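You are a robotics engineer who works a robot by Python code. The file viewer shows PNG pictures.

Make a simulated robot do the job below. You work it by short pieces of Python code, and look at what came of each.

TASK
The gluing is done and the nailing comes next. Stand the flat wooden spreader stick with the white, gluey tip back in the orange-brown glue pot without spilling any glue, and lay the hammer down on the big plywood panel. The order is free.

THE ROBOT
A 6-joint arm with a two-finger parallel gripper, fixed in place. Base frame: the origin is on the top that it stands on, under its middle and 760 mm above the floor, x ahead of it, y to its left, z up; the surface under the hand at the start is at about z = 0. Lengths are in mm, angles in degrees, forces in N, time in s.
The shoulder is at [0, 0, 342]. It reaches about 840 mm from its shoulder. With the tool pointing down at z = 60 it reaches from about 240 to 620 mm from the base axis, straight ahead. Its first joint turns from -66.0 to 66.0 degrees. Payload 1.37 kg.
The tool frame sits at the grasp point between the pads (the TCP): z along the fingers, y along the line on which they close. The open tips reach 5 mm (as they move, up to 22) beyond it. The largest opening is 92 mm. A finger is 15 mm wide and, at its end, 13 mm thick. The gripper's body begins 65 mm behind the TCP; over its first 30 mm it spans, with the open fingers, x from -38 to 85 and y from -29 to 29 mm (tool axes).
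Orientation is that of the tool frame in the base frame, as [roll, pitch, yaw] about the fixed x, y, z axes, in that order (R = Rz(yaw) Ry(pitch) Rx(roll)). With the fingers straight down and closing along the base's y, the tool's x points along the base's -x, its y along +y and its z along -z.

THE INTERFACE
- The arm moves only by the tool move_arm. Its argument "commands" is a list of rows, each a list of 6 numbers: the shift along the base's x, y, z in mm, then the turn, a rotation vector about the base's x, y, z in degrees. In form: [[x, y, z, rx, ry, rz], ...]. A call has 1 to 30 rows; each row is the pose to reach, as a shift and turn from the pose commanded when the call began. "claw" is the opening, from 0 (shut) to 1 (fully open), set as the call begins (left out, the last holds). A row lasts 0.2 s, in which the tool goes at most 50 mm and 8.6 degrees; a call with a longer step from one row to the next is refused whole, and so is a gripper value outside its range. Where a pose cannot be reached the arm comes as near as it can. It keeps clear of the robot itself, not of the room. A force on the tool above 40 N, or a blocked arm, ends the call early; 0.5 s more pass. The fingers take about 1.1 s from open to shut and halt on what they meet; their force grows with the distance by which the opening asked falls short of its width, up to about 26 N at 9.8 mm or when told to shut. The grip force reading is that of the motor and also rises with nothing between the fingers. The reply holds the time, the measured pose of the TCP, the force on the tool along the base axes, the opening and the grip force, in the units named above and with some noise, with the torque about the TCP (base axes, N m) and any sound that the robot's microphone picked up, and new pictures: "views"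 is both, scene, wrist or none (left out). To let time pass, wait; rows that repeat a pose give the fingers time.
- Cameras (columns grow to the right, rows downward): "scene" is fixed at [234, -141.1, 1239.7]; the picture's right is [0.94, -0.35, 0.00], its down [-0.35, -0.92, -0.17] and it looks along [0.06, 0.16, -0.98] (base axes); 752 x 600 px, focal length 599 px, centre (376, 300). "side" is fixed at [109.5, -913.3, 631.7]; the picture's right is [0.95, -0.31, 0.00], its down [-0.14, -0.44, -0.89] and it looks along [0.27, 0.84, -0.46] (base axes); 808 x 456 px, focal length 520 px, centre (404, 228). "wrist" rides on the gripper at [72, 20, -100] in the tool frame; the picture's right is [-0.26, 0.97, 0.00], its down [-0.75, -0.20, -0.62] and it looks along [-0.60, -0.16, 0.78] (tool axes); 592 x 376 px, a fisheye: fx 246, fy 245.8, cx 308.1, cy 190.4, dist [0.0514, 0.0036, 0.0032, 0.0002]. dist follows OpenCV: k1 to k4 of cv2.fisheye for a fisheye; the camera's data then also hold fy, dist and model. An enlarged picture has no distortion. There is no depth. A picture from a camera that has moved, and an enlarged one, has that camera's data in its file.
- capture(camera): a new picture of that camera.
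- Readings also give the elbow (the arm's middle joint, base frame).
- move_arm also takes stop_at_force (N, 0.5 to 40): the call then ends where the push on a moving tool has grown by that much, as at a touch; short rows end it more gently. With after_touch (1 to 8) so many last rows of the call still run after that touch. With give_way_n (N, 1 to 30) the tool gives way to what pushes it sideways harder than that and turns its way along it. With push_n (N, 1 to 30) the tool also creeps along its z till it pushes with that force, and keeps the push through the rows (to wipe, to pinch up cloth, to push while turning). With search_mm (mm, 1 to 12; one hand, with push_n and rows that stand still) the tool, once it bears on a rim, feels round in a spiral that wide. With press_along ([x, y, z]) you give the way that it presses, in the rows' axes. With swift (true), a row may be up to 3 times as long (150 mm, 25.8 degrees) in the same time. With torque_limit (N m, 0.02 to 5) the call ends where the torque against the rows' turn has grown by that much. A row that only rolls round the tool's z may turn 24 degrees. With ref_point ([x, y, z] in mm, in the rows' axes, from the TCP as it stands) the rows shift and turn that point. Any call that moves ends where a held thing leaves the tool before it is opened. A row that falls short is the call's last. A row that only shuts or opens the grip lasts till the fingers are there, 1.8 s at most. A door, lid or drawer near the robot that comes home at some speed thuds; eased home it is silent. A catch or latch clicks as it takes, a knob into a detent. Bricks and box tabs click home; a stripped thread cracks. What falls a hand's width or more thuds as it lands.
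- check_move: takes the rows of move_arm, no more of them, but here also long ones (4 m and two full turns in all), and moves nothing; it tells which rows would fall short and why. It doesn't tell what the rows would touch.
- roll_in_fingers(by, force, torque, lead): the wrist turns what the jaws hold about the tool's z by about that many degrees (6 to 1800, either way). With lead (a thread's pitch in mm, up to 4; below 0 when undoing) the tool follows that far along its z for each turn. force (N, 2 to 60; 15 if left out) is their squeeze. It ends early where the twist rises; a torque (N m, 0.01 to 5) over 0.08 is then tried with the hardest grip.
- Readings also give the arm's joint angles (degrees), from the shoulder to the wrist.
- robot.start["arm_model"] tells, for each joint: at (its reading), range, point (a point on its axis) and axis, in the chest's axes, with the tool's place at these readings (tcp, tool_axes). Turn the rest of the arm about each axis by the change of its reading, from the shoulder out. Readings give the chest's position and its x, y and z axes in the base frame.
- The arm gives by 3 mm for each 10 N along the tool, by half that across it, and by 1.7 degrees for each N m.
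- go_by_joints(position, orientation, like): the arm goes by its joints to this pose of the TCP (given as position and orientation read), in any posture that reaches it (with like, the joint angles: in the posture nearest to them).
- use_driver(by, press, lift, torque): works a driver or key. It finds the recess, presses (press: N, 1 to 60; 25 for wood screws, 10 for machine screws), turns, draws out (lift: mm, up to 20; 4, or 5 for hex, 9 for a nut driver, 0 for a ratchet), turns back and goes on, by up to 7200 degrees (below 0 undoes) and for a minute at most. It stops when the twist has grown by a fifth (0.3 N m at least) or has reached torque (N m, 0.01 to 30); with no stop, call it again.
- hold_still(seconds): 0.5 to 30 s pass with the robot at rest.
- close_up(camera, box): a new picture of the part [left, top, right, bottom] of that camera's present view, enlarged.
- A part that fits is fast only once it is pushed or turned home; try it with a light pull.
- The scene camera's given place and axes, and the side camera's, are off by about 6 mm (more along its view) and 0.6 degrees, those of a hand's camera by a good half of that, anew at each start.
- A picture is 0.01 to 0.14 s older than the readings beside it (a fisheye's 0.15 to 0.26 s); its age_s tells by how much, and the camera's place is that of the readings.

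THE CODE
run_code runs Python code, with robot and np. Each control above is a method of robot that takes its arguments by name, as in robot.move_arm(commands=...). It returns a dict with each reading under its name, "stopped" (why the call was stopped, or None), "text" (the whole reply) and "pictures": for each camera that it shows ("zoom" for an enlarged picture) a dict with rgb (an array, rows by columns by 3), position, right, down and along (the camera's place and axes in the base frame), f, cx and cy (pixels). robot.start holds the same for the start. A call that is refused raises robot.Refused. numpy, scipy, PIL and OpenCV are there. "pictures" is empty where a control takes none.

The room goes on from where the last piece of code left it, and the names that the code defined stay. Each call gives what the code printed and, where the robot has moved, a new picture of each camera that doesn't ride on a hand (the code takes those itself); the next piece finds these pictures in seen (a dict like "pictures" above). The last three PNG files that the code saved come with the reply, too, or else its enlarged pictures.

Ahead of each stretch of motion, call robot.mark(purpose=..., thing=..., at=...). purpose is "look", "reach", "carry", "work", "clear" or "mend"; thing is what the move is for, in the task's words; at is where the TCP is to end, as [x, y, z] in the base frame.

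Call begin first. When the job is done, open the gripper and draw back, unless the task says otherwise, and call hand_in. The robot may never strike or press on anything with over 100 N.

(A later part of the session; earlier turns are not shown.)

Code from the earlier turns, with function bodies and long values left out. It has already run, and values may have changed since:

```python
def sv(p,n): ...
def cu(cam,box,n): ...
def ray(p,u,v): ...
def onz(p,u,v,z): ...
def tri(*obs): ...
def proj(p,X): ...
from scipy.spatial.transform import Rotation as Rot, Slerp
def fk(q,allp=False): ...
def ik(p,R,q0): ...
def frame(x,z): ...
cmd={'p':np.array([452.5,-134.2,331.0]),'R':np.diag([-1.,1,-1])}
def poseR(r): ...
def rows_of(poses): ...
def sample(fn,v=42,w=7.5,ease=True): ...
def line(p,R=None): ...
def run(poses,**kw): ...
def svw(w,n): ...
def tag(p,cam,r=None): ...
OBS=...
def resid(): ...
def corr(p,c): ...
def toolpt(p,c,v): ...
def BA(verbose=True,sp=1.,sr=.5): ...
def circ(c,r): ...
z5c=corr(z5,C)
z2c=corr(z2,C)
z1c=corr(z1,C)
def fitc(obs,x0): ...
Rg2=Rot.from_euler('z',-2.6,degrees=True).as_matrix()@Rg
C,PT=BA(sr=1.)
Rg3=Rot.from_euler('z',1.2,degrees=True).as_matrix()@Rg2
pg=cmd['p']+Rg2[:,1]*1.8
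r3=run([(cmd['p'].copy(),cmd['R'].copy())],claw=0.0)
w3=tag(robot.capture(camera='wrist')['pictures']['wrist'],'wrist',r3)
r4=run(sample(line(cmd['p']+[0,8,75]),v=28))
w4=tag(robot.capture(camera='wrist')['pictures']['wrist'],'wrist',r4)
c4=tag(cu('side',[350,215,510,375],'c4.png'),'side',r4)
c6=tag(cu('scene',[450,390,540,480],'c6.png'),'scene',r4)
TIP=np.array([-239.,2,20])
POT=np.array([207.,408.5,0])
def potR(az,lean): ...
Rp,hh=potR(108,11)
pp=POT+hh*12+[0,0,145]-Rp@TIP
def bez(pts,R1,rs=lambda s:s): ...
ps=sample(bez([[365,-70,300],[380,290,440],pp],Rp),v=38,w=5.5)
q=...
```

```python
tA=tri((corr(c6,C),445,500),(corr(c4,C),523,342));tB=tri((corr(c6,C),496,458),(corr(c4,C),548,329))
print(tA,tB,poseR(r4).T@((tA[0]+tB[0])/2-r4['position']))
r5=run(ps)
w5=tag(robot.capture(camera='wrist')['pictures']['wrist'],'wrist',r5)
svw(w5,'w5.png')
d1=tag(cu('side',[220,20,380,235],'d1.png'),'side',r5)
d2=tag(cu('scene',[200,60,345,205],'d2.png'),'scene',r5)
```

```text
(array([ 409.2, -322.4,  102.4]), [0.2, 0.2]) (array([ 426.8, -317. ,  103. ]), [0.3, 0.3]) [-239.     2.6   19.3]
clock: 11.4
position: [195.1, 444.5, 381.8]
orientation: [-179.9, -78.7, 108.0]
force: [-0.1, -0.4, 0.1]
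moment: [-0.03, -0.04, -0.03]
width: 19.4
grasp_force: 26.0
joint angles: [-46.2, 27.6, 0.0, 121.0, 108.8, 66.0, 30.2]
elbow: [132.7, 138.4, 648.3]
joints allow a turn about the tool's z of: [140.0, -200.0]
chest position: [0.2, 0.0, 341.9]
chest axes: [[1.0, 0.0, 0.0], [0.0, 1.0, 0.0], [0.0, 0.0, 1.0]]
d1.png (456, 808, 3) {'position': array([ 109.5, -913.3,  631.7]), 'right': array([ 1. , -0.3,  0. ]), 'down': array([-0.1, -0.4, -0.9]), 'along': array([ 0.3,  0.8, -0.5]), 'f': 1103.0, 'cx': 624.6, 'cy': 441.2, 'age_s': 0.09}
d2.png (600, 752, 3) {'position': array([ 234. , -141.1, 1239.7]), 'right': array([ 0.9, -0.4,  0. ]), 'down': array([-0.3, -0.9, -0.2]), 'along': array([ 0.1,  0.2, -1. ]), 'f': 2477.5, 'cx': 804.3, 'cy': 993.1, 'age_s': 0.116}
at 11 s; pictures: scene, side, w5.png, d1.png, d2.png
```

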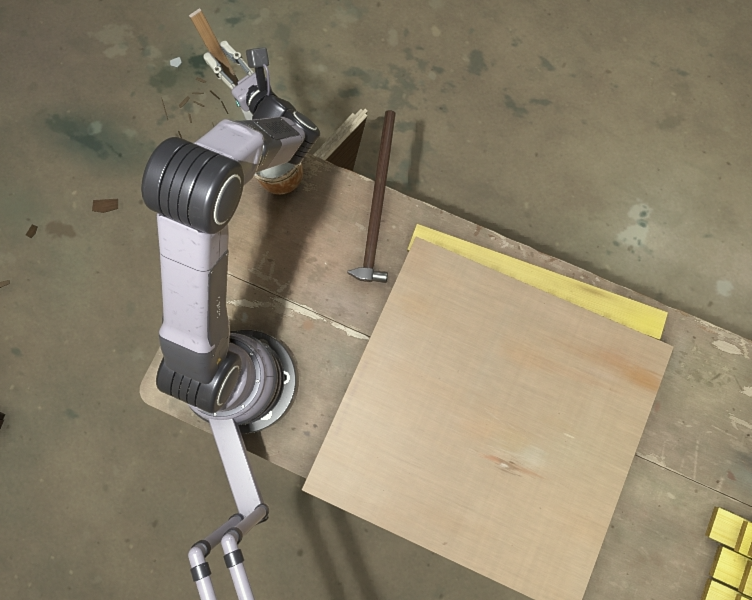

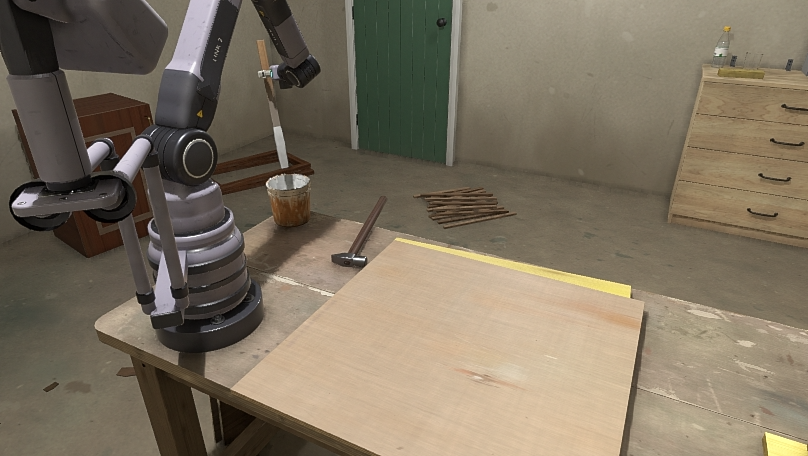

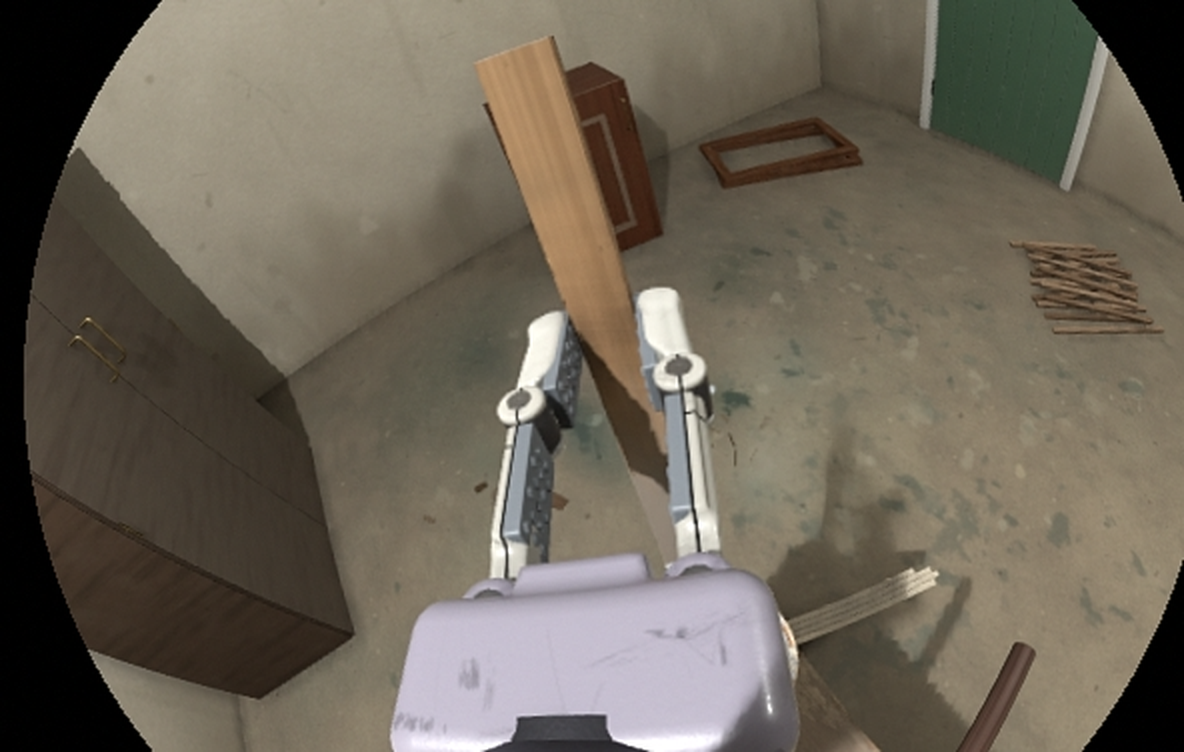

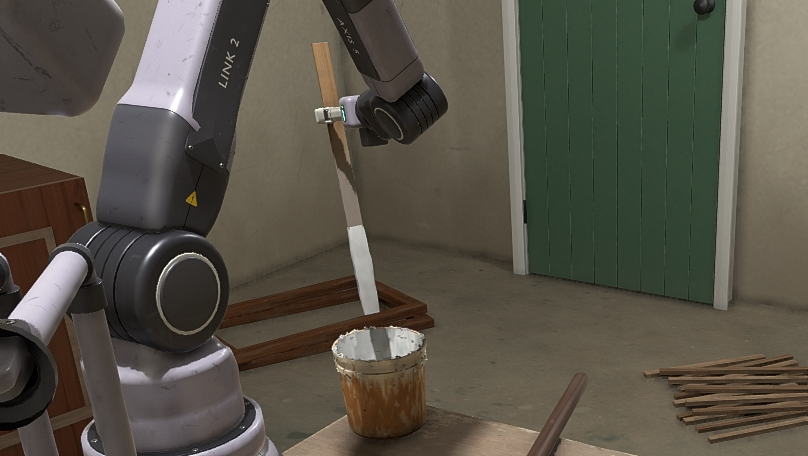

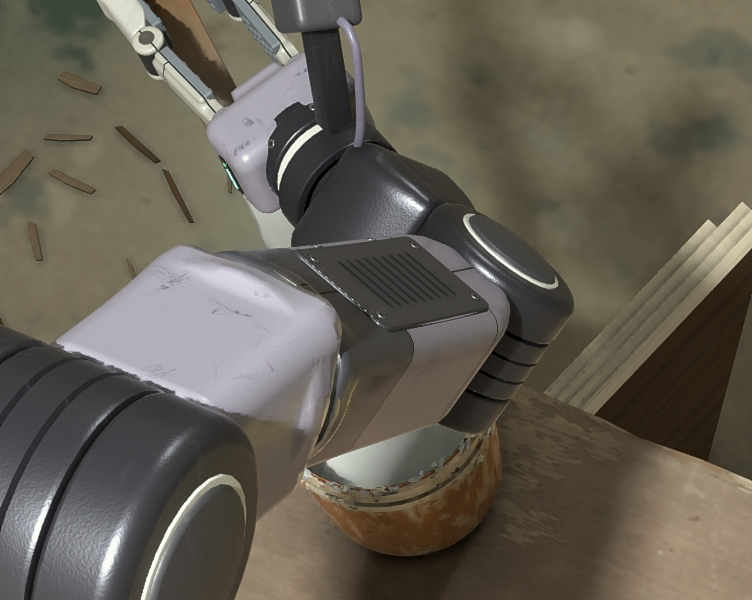

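```python
d3=tag(cu('side',[240,30,310,90],'d3.png'),'side',r5)
d4=tag(cu('scene',[165,0,275,95],'d4.png'),'scene',r5)
d5=tag(cu('side',[250,155,330,232],'d5.png'),'side',r5)
R5=poseR(r5);p5=np.array(r5['position'])
for v in ([81,-9.5,21.5],[81,9.5,21.5],[-239,-7,19.3],[-239,12,19.3]):
    X=p5+R5@v;print(X,[proj(corr(p,C),X)[0] for p in (d3,d4,d5)],2*proj(corr(w5,C),X))
```

```text
d3.png (456, 808, 3) {'position': array([ 109.5, -913.3,  631.7]), 'right': array([ 1. , -0.3,  0. ]), 'down': array([-0.1, -0.4, -0.9]), 'along': array([ 0.3,  0.8, -0.5]), 'f': 3952.6, 'cx': 1384.4, 'cy': 1504.8, 'age_s': 0.09}
d4.png (600, 752, 3) {'position': array([ 234. , -141.1, 1239.7]), 'right': array([ 0.9, -0.4,  0. ]), 'down': array([-0.3, -0.9, -0.2]), 'along': array([ 0.1,  0.2, -1. ]), 'f': 3781.5, 'cx': 1361.3, 'cy': 1894.7, 'age_s': 0.116}
d5.png (456, 808, 3) {'position': array([ 109.5, -913.3,  631.7]), 'right': array([ 1. , -0.3,  0. ]), 'down': array([-0.1, -0.4, -0.9]), 'along': array([ 0.3,  0.8, -0.5]), 'f': 3079.9, 'cx': 1079.1, 'cy': 432.3, 'age_s': 0.09}
[174.6 476.7 457. ] [array([266.3,  69.9]), array([197.6, 109.2]), array([ 207.9, -685.8])] [[478.6  73.8]]
[192.7 482.6 457. ] [array([322.4,  65.2]), array([264.3,  62.2]), array([ 251.6, -689.4])] [[554.2  48. ]]
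[197.  415.8 143.7] [array([ 461.3, 1042.8]), array([641., 898.]), array([359.8,  72.3])] [[697.8 641.2]]
[215.1 421.7 143.6] [array([ 512. , 1031.5]), array([689.9, 861.7]), array([399.3,  63.5])] [[726.7 636.7]]
at 11 s; pictures: d3.png, d4.png, d5.png
```

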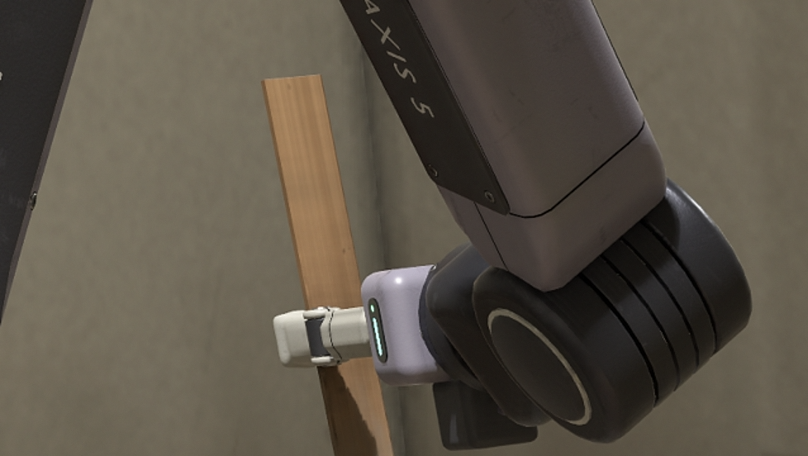

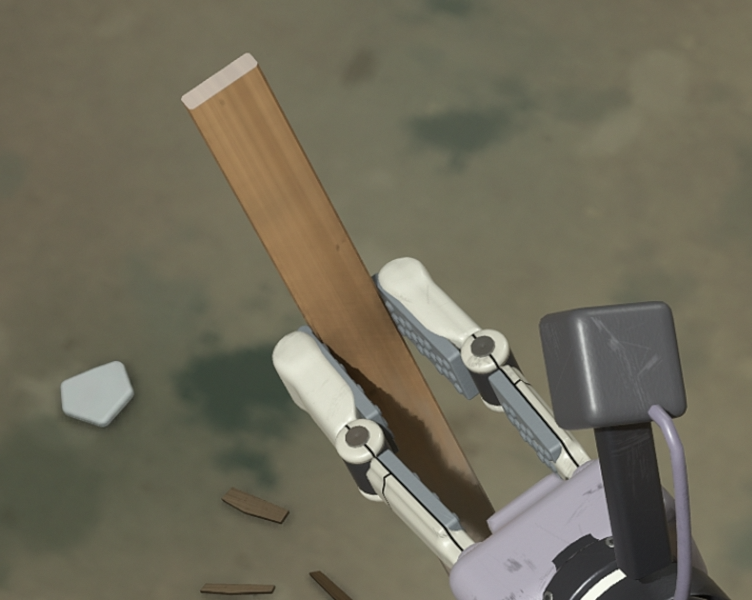

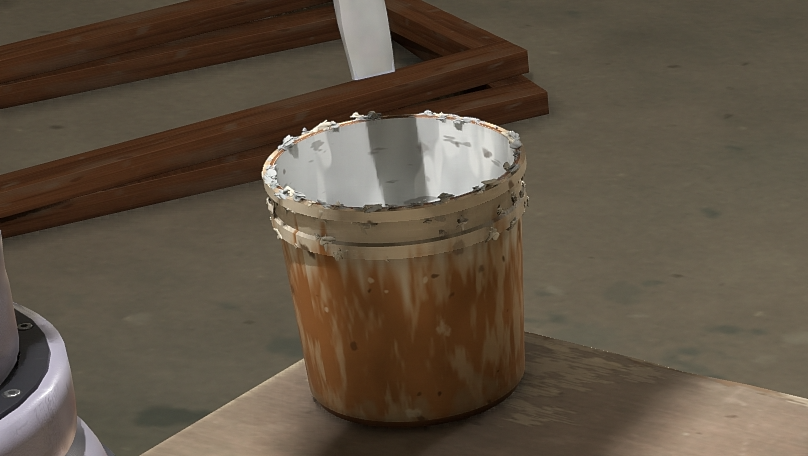

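```python
eA=tri((corr(d3,C),265,80),(corr(d4,C),191,110));eB=tri((corr(d3,C),321,74),(corr(d4,C),258,65))
E=(eA[0]+eB[0])/2;print(eA,eB,E-(p5+R5@[81,0,21.5]))
o,d=ray(corr(d5,C),374.5,76)
ts=np.linspace(1300,1500,2001);X=o+ts[:,None]*d
for y in (410,415,420,425): 
    i=np.argmin(abs(X[:,1]-y));print(X[i],np.linalg.norm(X[i]-E))
print('pred tip',p5+R5@[-239,2.6,19.3])
d5c=corr(d5,C)
print('rim inner',fitc([(z5c,350,112),(z5c,188,280),(z5c,524,260),(z5c,474,152),(z5c,254,146),(z5c,222,371),(z5c,350,428),(z5c,481,370),(d5c,275,172),(d5c,514,152),(d5c,400,118),(d5c,400,206)],[208,408,103,55]))
print('base',fitc([(z5c,405,533),(z5c,340,517),(z5c,480,514),(z5c,530,464),(z5c,552,400),(d5c,400,427),(d5c,350,421),(d5c,470,417),(d5c,515,390),(d5c,320,406)],[208,408,0,45]))
# stick's left edge in the scene view, near the glue line
for v in ([-131,-8,20],[-160,-9,20],[-180,-9,20]): print(proj(corr(d2,C),p5+R5@v+(E-(p5+R5@[81,0,21.5]))))
```

```text
(array([173.3, 479.7, 453.6]), [0.5, 0.5]) (array([191.4, 484.7, 454.1]), [0.5, 0.5]) [-1.3  2.5 -3.1]
[202.7 410.  143.3] 319.52176616766
[203.  415.  141.4] 320.2616868124471
[203.4 420.  139.6] 321.0745716532547
[203.8 425.  137.8] 321.9726589086222
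pred tip [206.2 418.8 143.7]
rim inner (array([207.1, 409.1, 102.4,  53.6]), array([-0. ,  0.4,  0.1,  0.3,  0.5,  0.8,  0.4, -0. , -1.3, -0.2, -0.5,
       -0.5]))
base (array([206.9, 408.5,  -7.4,  48.2]), array([ 0.1,  0.6, -0.1, -0.8,  0.3, -0.3, -0.4,  0.8, -0.1, -0.2]))
[[249.3 197.8]]
[[269.7 239.7]]
[[284.5 266.6]]
at 11 s; pictures: none, as the robot has not moved
```

```python
r=run(sample(line(cmd['p']+hh*11.5+[0,0,-131]),v=24))
p0=cmd['p'].copy()
r6=run([(p0+[0,0,-1.5*i],Rp) for i in range(1,15)],stop_at_force=2)
print(p0,cmd['p'],r6['stopped'])
w6=tag(robot.capture(camera='wrist')['pictures']['wrist'],'wrist',r6)
svw(w6,'w6.png')
e1=tag(cu('side',[230,85,360,235],'e1.png'),'side',r6)
e2=tag(cu('side',[250,155,330,232],'e2.png'),'side',r6)
```

```text
clock: 13.2
position: [190.6, 454.9, 253.6]
orientation: [179.8, -78.7, 108.2]
force: [-1.0, 0.0, 1.0]
moment: [-0.03, 0.01, -0.01]
width: 19.4
grasp_force: 26.5
joint angles: [-47.7, 47.7, 0.0, 121.1, 117.2, 73.4, 10.1]
elbow: [191.2, 209.7, 559.4]
joints allow a turn about the tool's z of: [160.0, -180.0]
chest position: [0.2, 0.0, 341.9]
chest axes: [[1.0, 0.0, 0.0], [0.0, 1.0, 0.0], [0.0, 0.0, 1.0]]
clock: 15.8
position: [189.3, 455.0, 241.3]
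orientation: [-180.0, -78.7, 108.1]
force: [0.7, -0.4, 0.5]
moment: [0.03, -0.01, 0.02]
width: 19.4
grasp_force: 25.8
joint angles: [-47.7, 49.4, 0.0, 120.7, 117.6, 74.0, 8.9]
elbow: [199.0, 218.9, 555.3]
joints allow a turn about the tool's z of: [160.0, -180.0]
chest position: [0.2, 0.0, 341.9]
chest axes: [[1.0, 0.0, 0.0], [0.0, 1.0, 0.0], [0.0, 0.0, 1.0]]
stopped in row 10: the force on the tool changed by as much as was asked; the commanded pose now lies on the row's line, as far along as the tool got
[189.8 454.9 252.4] [189.3 455.  241.3] stopped in row 10: the force on the tool changed by as much as was asked; the commanded pose now lies on the row's line, as far along as the tool got
e1.png (456, 808, 3) {'position': array([ 109.5, -913.3,  631.7]), 'right': array([ 1. , -0.3,  0. ]), 'down': array([-0.1, -0.4, -0.9]), 'along': array([ 0.3,  0.8, -0.5]), 'f': 1581.0, 'cx': 735.4, 'cy': 434.7, 'age_s': 0.071}
e2.png (456, 808, 3) {'position': array([ 109.5, -913.3,  631.7]), 'right': array([ 1. , -0.3,  0. ]), 'down': array([-0.1, -0.4, -0.9]), 'along': array([ 0.3,  0.8, -0.5]), 'f': 3079.9, 'cx': 1079.1, 'cy': 432.3, 'age_s': 0.071}
at 16 s; pictures: scene, side, w6.png, e1.png, e2.png
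```

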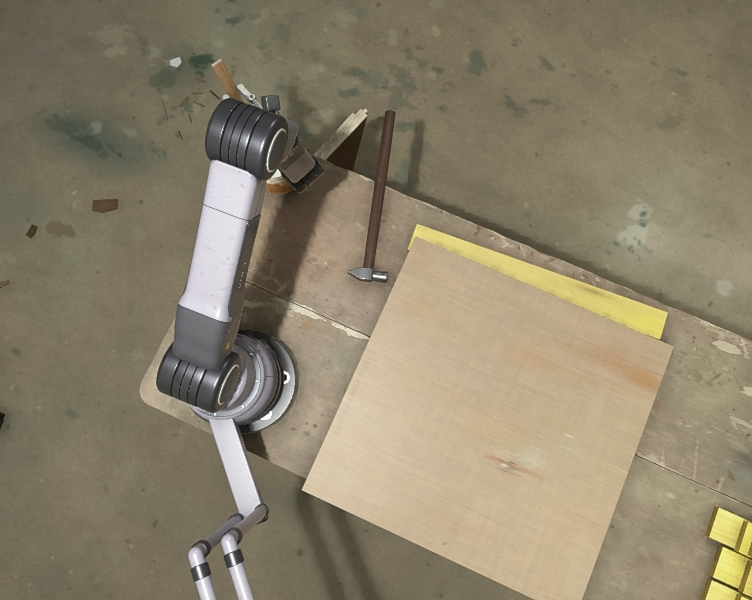

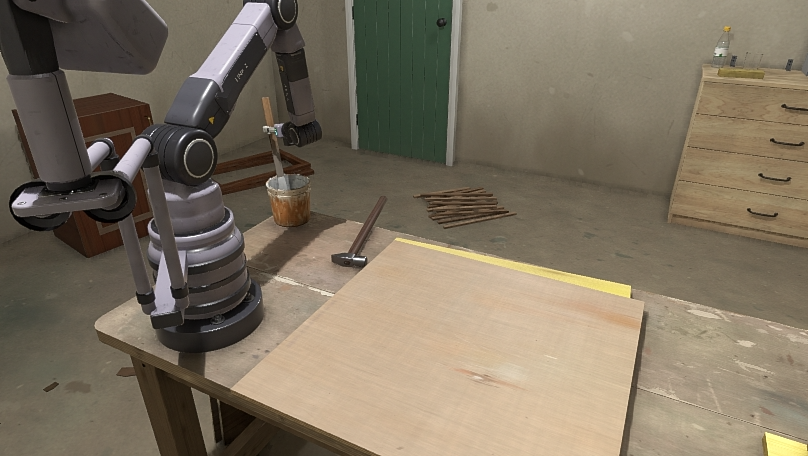

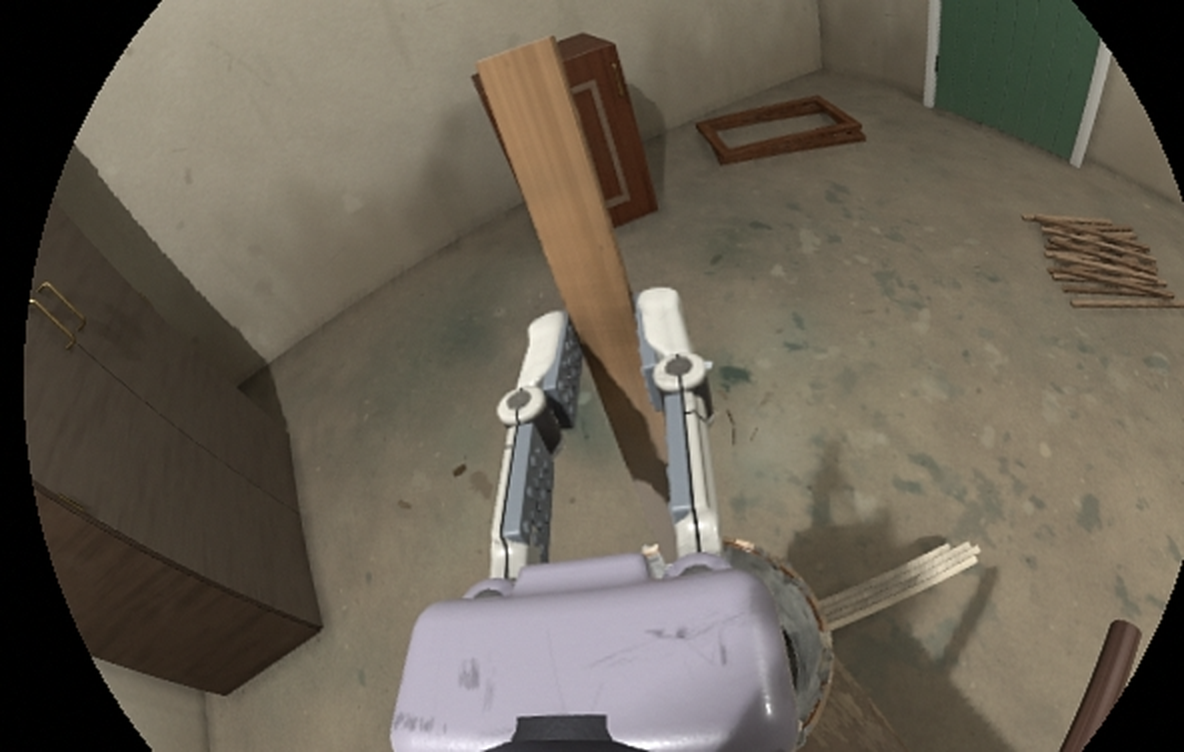

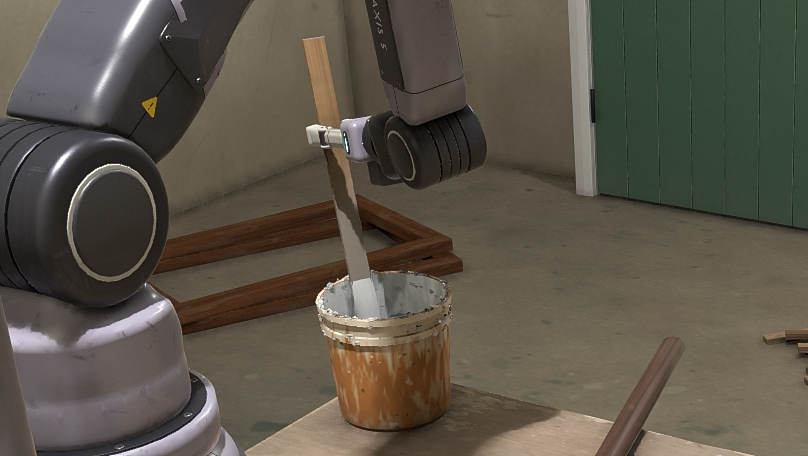

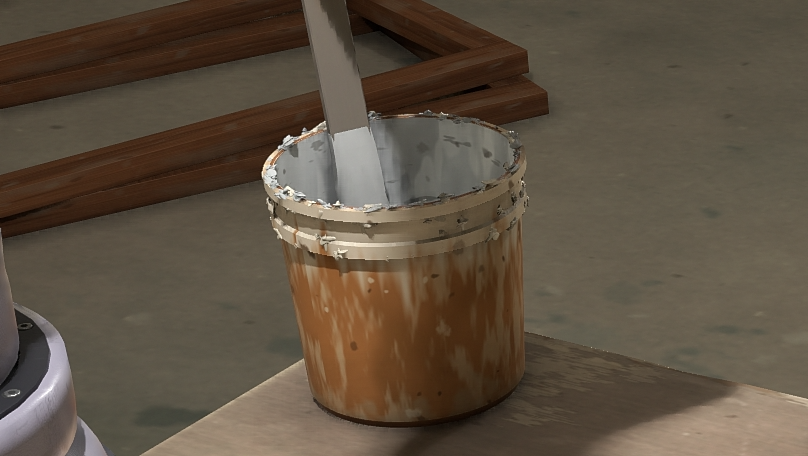

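```python
pb=cmd['p']-Rp[:,2]*70
robot.mark(purpose='clear',thing='spreader stick',at=pb.tolist())
r=run([(cmd['p'].copy(),cmd['R'].copy())],claw=0.55)
r7=run(sample(line(pb,Rp),v=28))
w7=tag(robot.capture(camera='wrist')['pictures']['wrist'],'wrist',r7)
svw(w7,'w7.png')
f1=tag(cu('side',[230,85,360,235],'f1.png'),'side',r7)
f2=tag(cu('scene',[325,205,425,295],'f2.png'),'scene',r7)
```

```text
clock: 16.9
position: [189.3, 455.0, 241.3]
orientation: [-180.0, -78.7, 108.1]
force: [0.2, 0.2, 0.6]
mean force: [-0.07, -0.07, -0.04]
moment: [0.01, -0.03, 0.01]
width: 50.0
grasp_force: 0.0
joint angles: [-47.7, 49.5, 0.0, 120.7, 117.6, 74.0, 8.9]
elbow: [199.0, 218.9, 555.3]
joints allow a turn about the tool's z of: [160.0, -180.0]
chest position: [0.2, 0.0, 341.9]
chest axes: [[1.0, 0.0, 0.0], [0.0, 1.0, 0.0], [0.0, 0.0, 1.0]]
clock: 18.2
position: [212.7, 389.4, 255.7]
orientation: [-179.5, -79.5, 107.4]
force: [0.1, 0.1, 0.2]
moment: [-0.01, -0.01, 0.0]
width: 50.0
grasp_force: 0.0
joint angles: [-37.6, 46.4, 0.0, 127.5, 108.5, 77.5, 6.0]
elbow: [224.2, 171.8, 564.8]
joints allow a turn about the tool's z of: [160.0, -170.0]
chest position: [0.2, 0.0, 341.9]
chest axes: [[1.0, 0.0, 0.0], [0.0, 1.0, 0.0], [0.0, 0.0, 1.0]]
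f1.png (456, 808, 3) {'position': array([ 109.5, -913.3,  631.7]), 'right': array([ 1. , -0.3,  0. ]), 'down': array([-0.1, -0.4, -0.9]), 'along': array([ 0.3,  0.8, -0.5]), 'f': 1581.0, 'cx': 735.4, 'cy': 434.7, 'age_s': 0.061}
f2.png (600, 752, 3) {'position': array([ 234. , -141.1, 1239.7]), 'right': array([ 0.9, -0.4,  0. ]), 'down': array([-0.3, -0.9, -0.2]), 'along': array([ 0.1,  0.2, -1. ]), 'f': 3991.6, 'cx': 382.7, 'cy': 633.3, 'age_s': 0.086}
at 18 s; pictures: scene, side, w7.png, f1.png, f2.png
```

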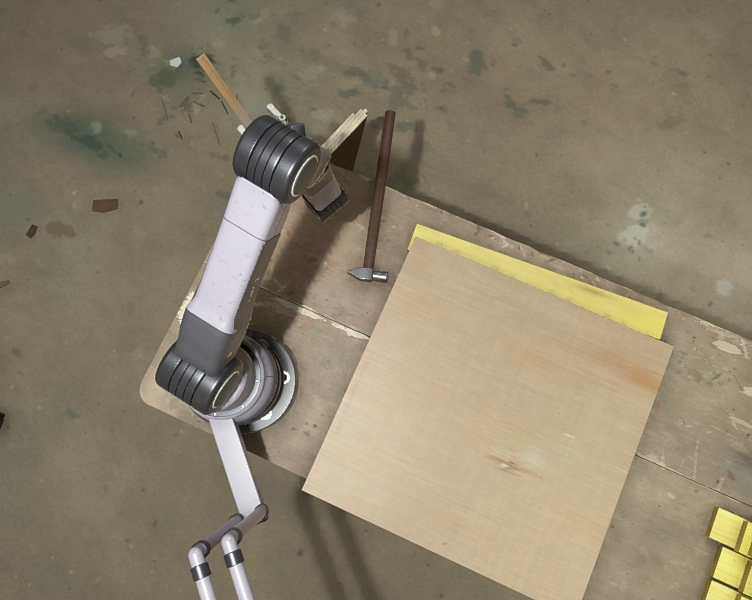

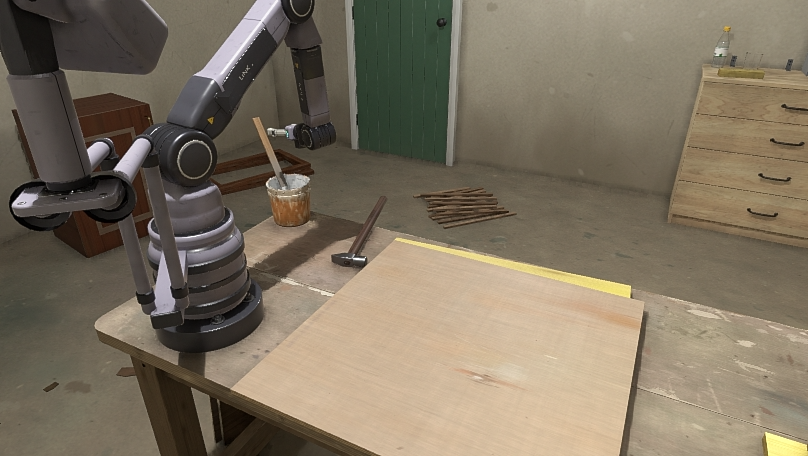

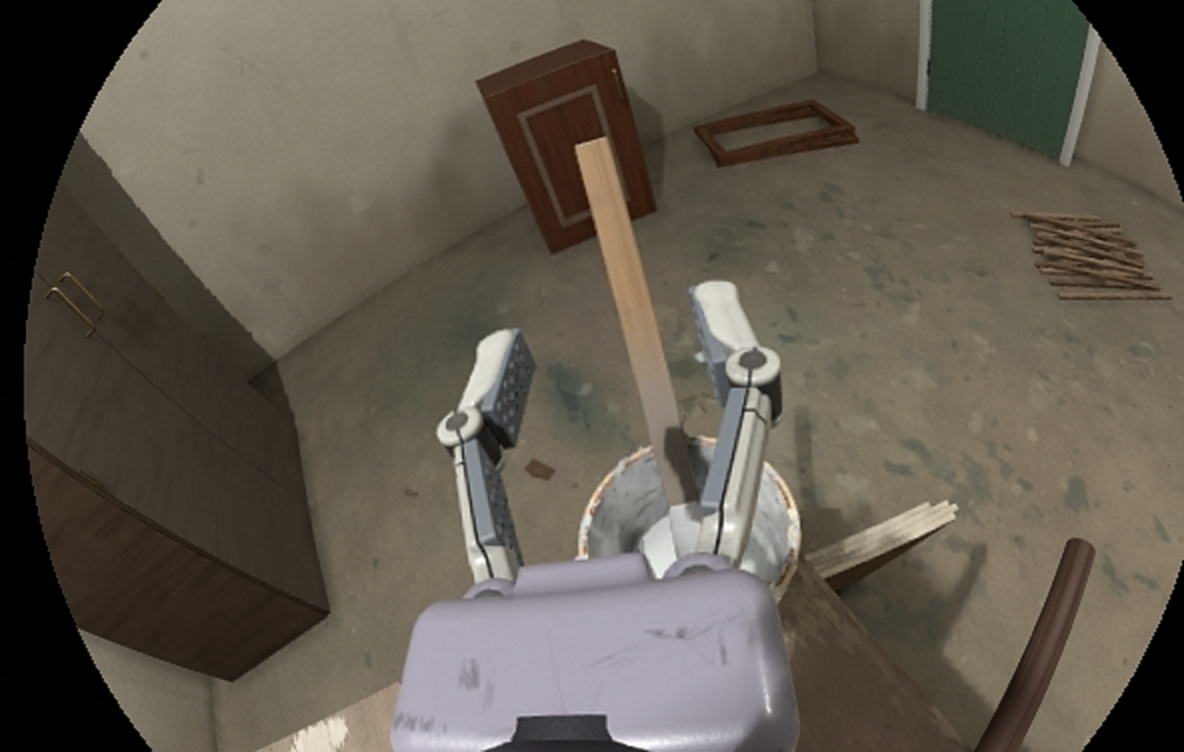

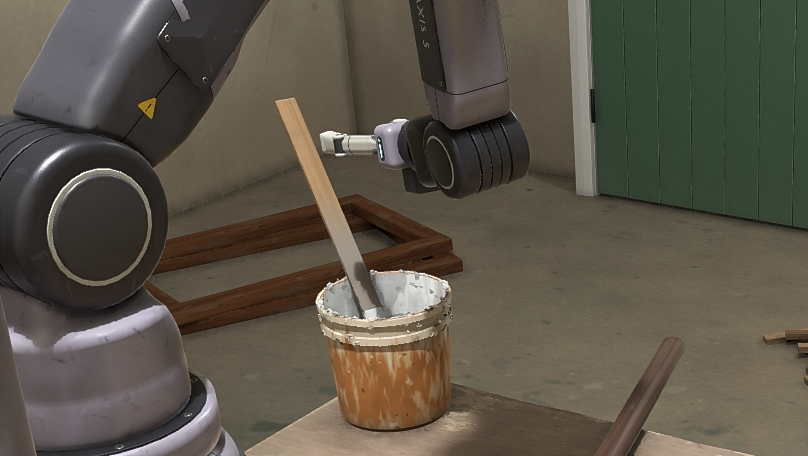

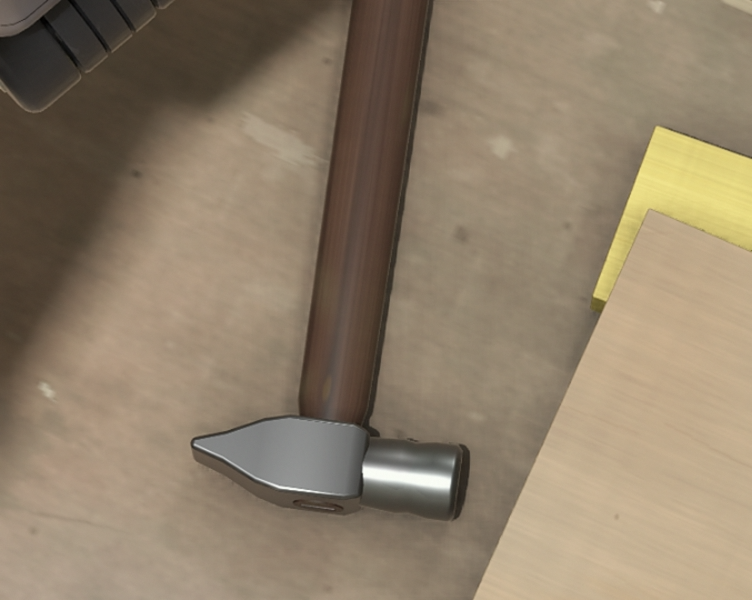

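```python
top=tri((corr(f1,C),285,100),(corr(tag(seen['scene'],'scene'),C),200,57));print('stick top',top,'lean',np.degrees(np.arccos((top[0][2]+3)/320)))
f2c=corr(f2,C)
for z in (10,):
    L=[onz(f2c,a,b,z) for a,b in [(300,405),(372,412),(351,5),(427,5),(192,446),(466,482),(298,416),(288,492)]]
    for x in L: print(x)
    e=[onz(z1c,a,b,z) for a,b in [(541,50),(573,52)]];print(e)
A=(L[0]+L[1])/2;B=(e[0]+e[1])/2;hd=(B-A)/np.linalg.norm(B-A)
print(A,B,hd,np.degrees(np.arctan2(hd[1],hd[0])),np.linalg.norm(B-A),np.linalg.norm(L[0]-L[1]))
print('eye',tri((f2c,317,505),(z2c,469,390)),'end',tri((z1c,557,47),(z2c,611,137),(corr(w7,C),1081/2,540/2)))
G=A+hd*38;print('grasp',G)
Rh=frame(hd,[0,0,-1])
ps=sample(bez([[240,310,272],[G[0]-5,G[1]+10,220],[G[0],G[1],95]],Rh,rs=lambda s:s*1.08),v=40,w=7.5)
q=np.array(r7['joint angles'])
for p,R in ps:
    q=ik(p,R,q);print(p,'tips',p+R@[0,0,22],'q',q,fk(q,True)[2][5])
print(robot.check_move(commands=rows_of(ps))['text'])
```

```text
stick top (array([149. , 564.6, 240.6]), [1.1, 1.1]) lean 40.42208664351255
[303.  143.8  10. ]
[323.5 133.6  10. ]
[364.9 261.7  10. ]
[387.8 252.9  10. ]
[266.5 143.6  10. ]
[343.2 101.8  10. ]
[301.2 140.7  10. ]
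[289.6 118.9  10. ]
[array([469.9, 454.4,  10. ]), array([491.4, 444.4,  10. ])]
[313.3 138.7  10. ] [480.6 449.4  10. ] [0.5 0.9 0. ] 61.688900665091815 352.9104824726745 22.900440899241605
eye (array([297. , 112.3,   6.9]), [0.2, 0.2]) end (array([483.5, 452.3,   8. ]), [1.7, 0.8, 1.4])
grasp [331.3 172.2  10. ]
[214.5 379.5 256.5] tips [208.4 400.  251. ] q [-36.6  43.6   0.  129.3 108.2  73.4   8.3] [268.1 199.4 304.5]
[222.9 360.1 257.9] tips [217.9 380.1 250.2] q [-34.5  39.4   0.  131.7 107.   66.7  12.8] [267.4 183.9 325.8]
[232.8 339.7 257. ] tips [228.7 358.9 247.1] q [-32.4  35.8   0.  133.2 104.7  59.9  18. ] [268.6 170.1 344.2]
[243.7 318.7 253.6] tips [240.5 336.9 241.6] q [-30.3  32.8   0.  133.9 101.5  53.3  23.7] [271.4 158.5 359.5]
[255.2 297.6 247.9] tips [252.9 314.4 234. ] q [-28.4  30.7  -0.  133.9  97.3  46.8  30.1] [275.7 149.1 371.2]
[267.1 276.8 239.8] tips [265.5 292.  224.1] q [-26.9  29.4   0.  133.3  92.2  40.6  37.1] [281.2 142.4 379.1]
[279.  256.7 229.3] tips [278.  270.1 211.9] q [-25.7  29.1   0.  132.4  86.1  34.8  45. ] [287.7 138.4 382.9]
[290.4 237.7 216.4] tips [289.9 249.1 197.6] q [-25.   29.6   0.  131.2  78.8  29.2  54.1] [294.8 137.4 382.4]
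[301.2 220.3 201.1] tips [301.  229.5 181.1] q [-24.8  31.1   0.  129.6  69.8  24.   65.2] [302.3 139.4 377.4]
[310.8 204.9 183.3] tips [310.9 211.8 162.4] q [-25.   33.4   0.  127.9  57.6  19.4  79.7] [310.  144.6 367.7]
[319.  191.9 163.1] tips [319.2 196.3 141.5] q [-25.8  36.5   0.  125.8  40.2  15.9  99.9] [317.4 153.1 353.1]
[325.5 181.8 140.4] tips [325.6 183.7 118.5] q [-27.   40.3   0.  123.3  17.4  14.4 126.1] [324.3 165.  333.7]
[330.1 174.4 112.3] tips [330.1 174.4  90.3] q [-27.9  45.3   0.  120.9   0.   13.9 146.2] [330.1 174.4 306.3]
[331.3 172.2  95. ] tips [331.3 172.2  73. ] q [-27.5  48.1   0.  120.4   0.   11.6 145.8] [331.3 172.2 289. ]
every row is in reach
at 18 s; pictures: scene, side
```

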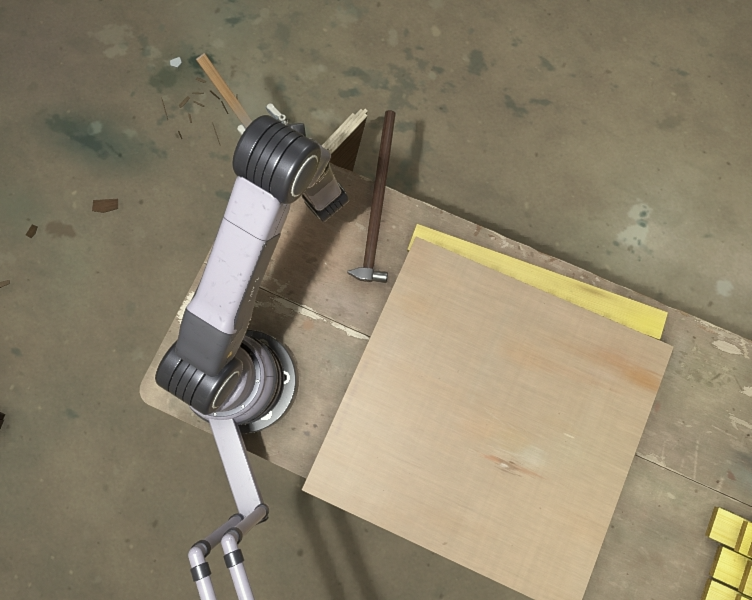

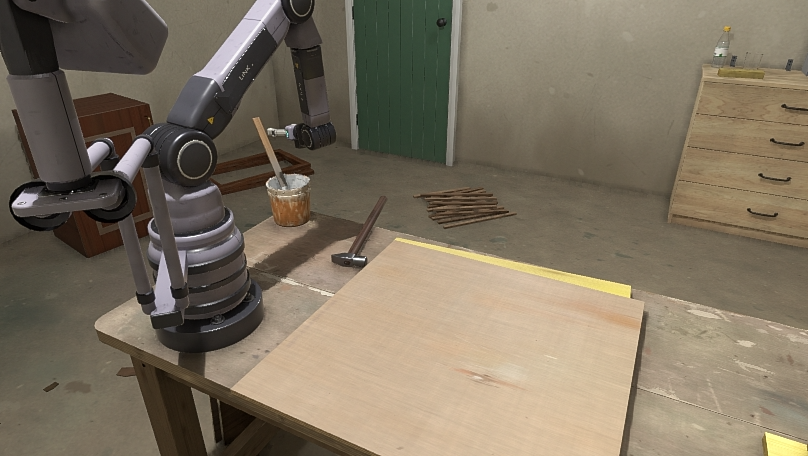

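```python
G=A+hd*32
ps=sample(bez([[245,300,275],[G[0]-3,G[1]+5,245],[G[0],G[1],85]],Rh,rs=lambda s:1-(1-min(1,s*1.1))**1.35),v=40,w=8)
q=np.array(r7['joint angles'])
for p,R in ps:
    q=ik(p,R,q);print(p,q)
ck=robot.check_move(commands=rows_of(ps))['text'];print(ck)
assert 'every row' in ck
robot.mark(purpose='reach',thing='hammer',at=[float(G[0]),float(G[1]),27])
r8=run(ps)
w8=tag(robot.capture(camera='wrist')['pictures']['wrist'],'wrist',r8);w8['k']=3
svw(w8,'w8.png')
g1=tag(cu('wrist',[210,90,420,260],'g1.png'),'wrist',r8);g1['k']=3
g2=tag(cu('side',[315,205,405,280],'g2.png'),'side',r8);g2['k']=3
```

```text
[214.  380.8 256.5] [-36.9  43.5   0.  129.3 108.5  73.    8.5]
[221.2 363.9 259. ] [-35.4  38.9  -0.  131.7 107.8  65.6  13.7]
[229.3 346.  260.2] [-34.   34.6  -0.  133.2 105.8  58.1  19.8]
[238.4 327.2 260. ] [-32.7  30.9  -0.  133.8 102.3  50.6  27. ]
[248.2 307.7 258. ] [-31.6  27.9   0.  133.7  97.   43.4  35.5]
[258.6 287.7 253.9] [-30.6  25.9   0.  133.   89.5  36.8  45.6]
[269.7 267.4 247.4] [-29.7  25.   -0.  131.8  79.6  31.1  57.7]
[281.1 246.9 237.7] [-29.   25.1   0.  130.4  67.3  26.5  71.9]
[292.7 226.6 223.9] [-28.5  26.6   0.  128.8  52.5  22.9  88.2]
[304.3 206.9 204.5] [-28.1  29.4   0.  127.   35.8  20.3 106.5]
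[315.4 188.2 176.3] [-27.9  34.2  -0.  125.   18.   18.3 126.1]
[323.7 174.6 140.7] [-27.9  40.3  -0.  122.9   3.4  16.2 142.4]
[327.8 168.  102.5] [-27.1  46.6  -0.  121.7   0.   11.7 145.5]
[328.5 166.9  85. ] [-26.9  49.4   0.  121.1   0.    9.4 145.3]
every row is in reach
clock: 21.5
position: [330.2, 167.0, 84.9]
orientation: [-180.0, -0.3, 61.9]
force: [0.0, -0.1, 0.6]
moment: [0.01, 0.01, 0.01]
width: 50.0
grasp_force: 0.1
joint angles: [-26.8, 49.4, 0.0, 121.1, 1.1, 9.2, 143.9]
elbow: [261.7, 133.0, 555.7]
joints allow a turn about the tool's z of: [30.0, -320.0]
chest position: [0.2, 0.0, 341.9]
chest axes: [[1.0, 0.0, 0.0], [0.0, 1.0, 0.0], [0.0, 0.0, 1.0]]
g1.png (592, 592, 3) {'position': array([380.9, 222.3, 184.9]), 'right': array([ 0.7, -0.7, -0. ]), 'down': array([-0.5, -0.6,  0.6]), 'along': array([-0.4, -0.5, -0.8]), 'f': 624.2, 'cx': 274.0, 'cy': 342.2, 'age_s': 0.241}
g2.png (456, 808, 3) {'position': array([ 109.5, -913.3,  631.7]), 'right': array([ 1. , -0.3,  0. ]), 'down': array([-0.1, -0.4, -0.9]), 'along': array([ 0.3,  0.8, -0.5]), 'f': 3162.1, 'cx': 671.5, 'cy': 139.8, 'age_s': 0.08}
at 21 s; pictures: scene, side, w8.png, g1.png, g2.png
```

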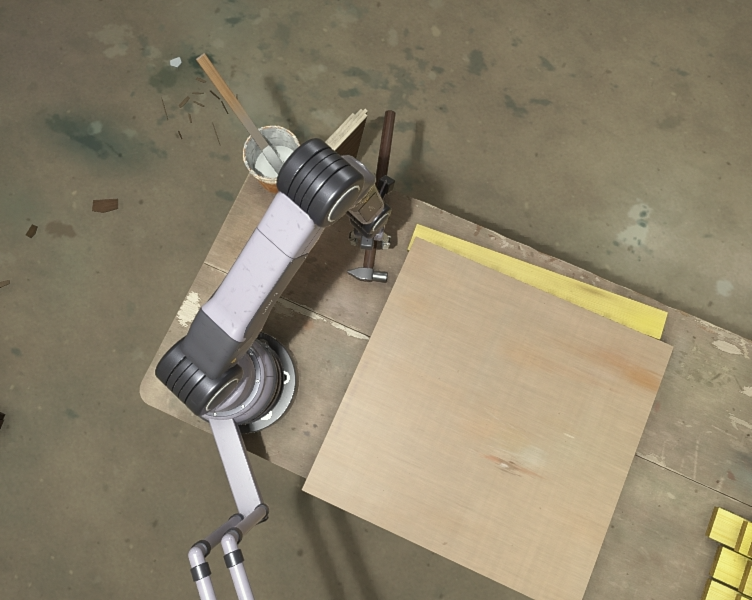

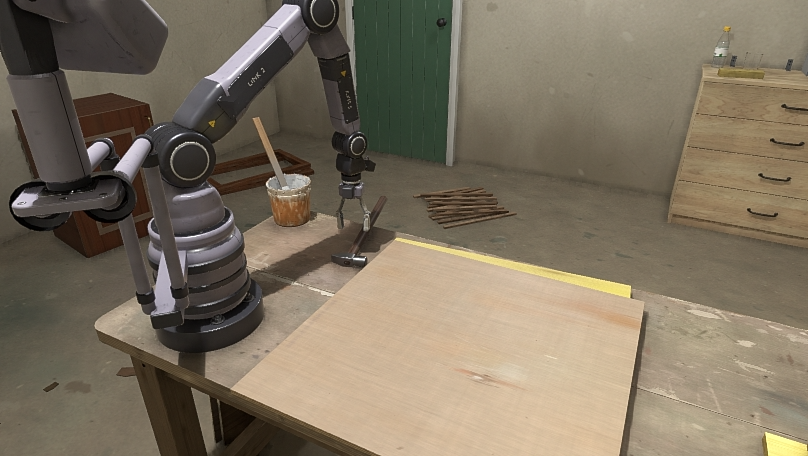

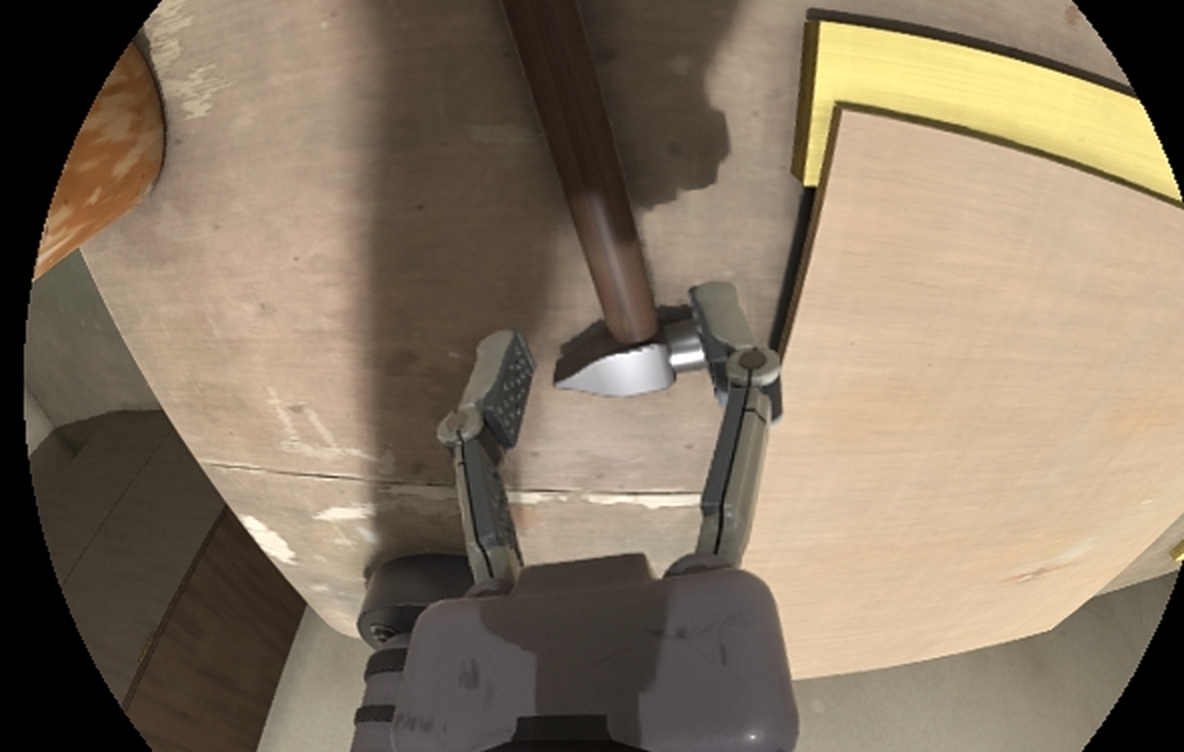

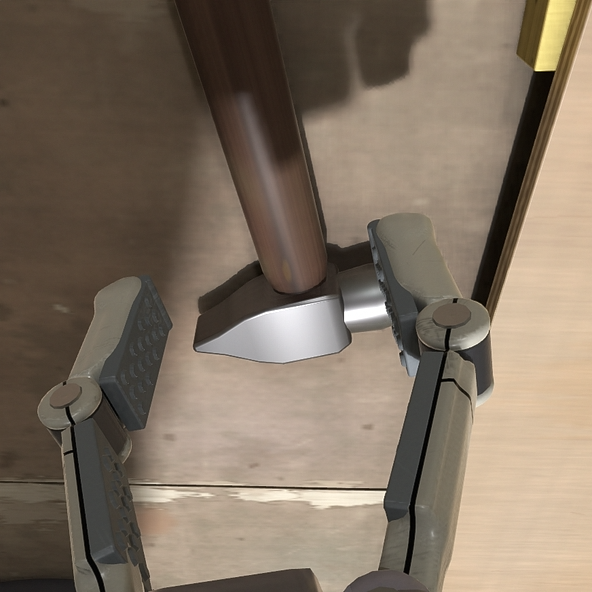

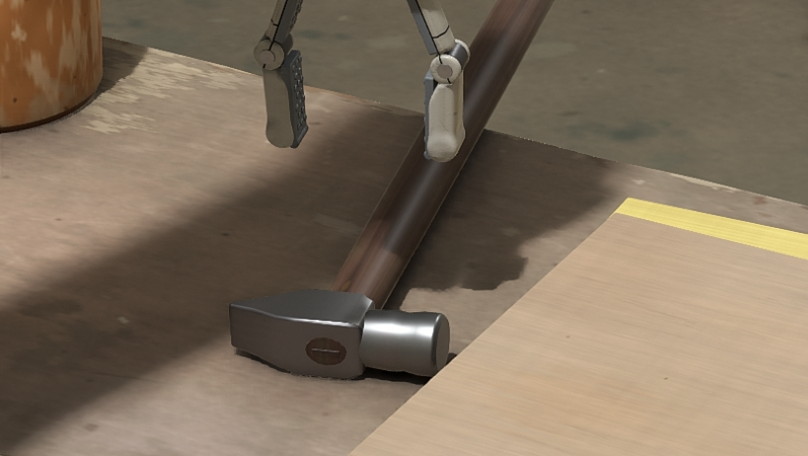

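```python
NK=4
OBS['pc1']+= [(w8,841/2,108/2),(f2,649,209)];OBS['yc1']+=[(w8,819/2,21/2),(f2,657,126),(g2,628,198)]
OBS['peen']=[(f2,192,442),(g2,230,305),(g1,194,349)]
OBS['peenb']=[(g2,232,345),(g1,197,317)]
OBS['bs1']=[(f2,136,174),(w8,419/2,207/2)]
C,PT=BA(sr=1.)
o=toolpt(w8,C,[0,0,0]);Rt=np.stack([toolpt(w8,C,e)-o for e in np.eye(3)],1)
zc=(PT['peen'][2]+PT['peenb'][2])/2
for n in ['peen','peenb','bs1','pc1']: print(n,Rt.T@(PT[n]-o))
for p,a,b in [(g1,258,255),(g1,326,250),(g1,176,0),(g1,268,0),(w8,503/2,0),(w8,577/2,0)]:
    print(Rt.T@(onz(corr(p,C),a,b,zc)-o))
```

```text
rms 0.509490838754551 max 1.9679235521778011
[[-1.33, -0.58, 0.89, -0.03, -0.35, 0.3], [-3.75, 0.73, 1.01, 0.39, 0.06, 0.02], [3.12, -2.49, -5.47, 0.0, 0.09, -0.05], [0.07, 0.35, -0.37, 0.24, -0.4, 0.08], [0.95, -0.99, 0.27, -0.8, 0.03, 1.91], [0.02, 0.2, 0.26, -0.01, 0.25, 0.27], [-0.72, 0.22, -0.11, 0.26, 0.81, -0.36]] [  4.9  22.8 -13.2   7.4   1.2]
tipA [ 410.2 -330.    30.1] [1.3 1.5 1.9]
tipB [ 427.9 -324.6   30.6] [1.3 1.5 1.9]
glueA [ 379.6 -226.7   27.4] [1.  1.2 1.7]
glueB [ 395.6 -221.9   29.1] [1.1 1.2 1.7]
endA [316.  -24.6  25.2] [0.8 1.  1.6]
endB [333.7 -19.   26. ] [0.8 1.  1.6]
spot1 [373.4 -58.   20.8] [0.8 0.9 1.6]
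spot2 [ 333.  -115.6   21.2] [0.9 0.9 1.5]
pc1 [429.1 160.8  19.1] [1.2 1.3 2.1]
yc1 [442.6 187.3  10.6] [1.3 1.4 2.1]
pc2 [  33.3 -237.2   21.5] [1.8 1.7 1.9]
pc3 [ 830.9 -241.5   19.3] [2.4 2.2 2.7]
yc2 [ 854.5 -174.9   10.8] [2.5 2.2 2.8]
peen [268.2 142.6  15.4] [1.2 1.3 1.8]
hh1 [311.2 106.4  18.4] [1.4 2.  2.5]
rim [209.3 406.9 103.3] [2.  2.6 3.2]
peenb [268.  143.6  -3. ] [1.3 1.5 1.9]
bs1 [282.7 237.7  -6.9] [1.5 1.5 2.6]
peen [-51.1 -41.1  69.8]
peenb [-50.3 -41.5  88.3]
bs1 [ 39.4 -73.3  92.9]
pc1 [41.7 91.6 64.5]
[-25.  -10.   78.7]
[-28.9  12.3  78.3]
[53.4 -9.4 78.8]
[47.3 13.5 78.5]
[102.2  -8.6  79. ]
[94.4 14.7 78.6]
at 21 s; pictures: none, as the robot has not moved
```

```python
Rh2=Rot.from_euler('z',-0.6,degrees=True).as_matrix()@Rh
pg=cmd['p']+Rh[:,1]*1.5;pg[2]=24.5
r=run(sample(line(pg,Rh2),v=22))
r9=run([(cmd['p'].copy(),cmd['R'].copy())],claw=0.0)
w9=tag(robot.capture(camera='wrist')['pictures']['wrist'],'wrist',r9)
svw(w9,'w9.png')
h2=tag(cu('side',[315,205,405,280],'h2.png'),'side',r9)
```

```text
clock: 22.7
position: [330.2, 165.7, 24.4]
orientation: [179.9, -0.3, 61.4]
force: [0.1, -0.2, 0.8]
moment: [-0.03, -0.01, 0.01]
width: 50.0
grasp_force: 0.0
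joint angles: [-26.5, 59.3, 0.0, 117.7, 3.2, 2.6, 141.9]
elbow: [288.0, 145.5, 498.8]
joints allow a turn about the tool's z of: [40.0, -330.0]
chest position: [0.2, 0.0, 341.9]
chest axes: [[1.0, 0.0, 0.0], [0.0, 1.0, 0.0], [0.0, 0.0, 1.0]]
clock: 23.6
position: [330.1, 165.7, 24.3]
orientation: [-180.0, -0.3, 61.0]
force: [-0.3, 0.0, 0.2]
mean force: [-0.21, 0.09, 0.04]
moment: [0.02, -0.04, -0.03]
width: 22.7
grasp_force: 25.5
joint angles: [-26.5, 59.3, 0.0, 117.8, 3.3, 2.6, 142.3]
elbow: [288.0, 145.5, 498.8]
joints allow a turn about the tool's z of: [40.0, -330.0]
chest position: [0.2, 0.0, 341.9]
chest axes: [[1.0, 0.0, 0.0], [0.0, 1.0, 0.0], [0.0, 0.0, 1.0]]
h2.png (456, 808, 3) {'position': array([ 109.5, -913.3,  631.7]), 'right': array([ 1. , -0.3,  0. ]), 'down': array([-0.1, -0.4, -0.9]), 'along': array([ 0.3,  0.8, -0.5]), 'f': 3162.1, 'cx': 671.5, 'cy': 139.8, 'age_s': 0.088}
at 24 s; pictures: scene, side, w9.png, h2.png
```

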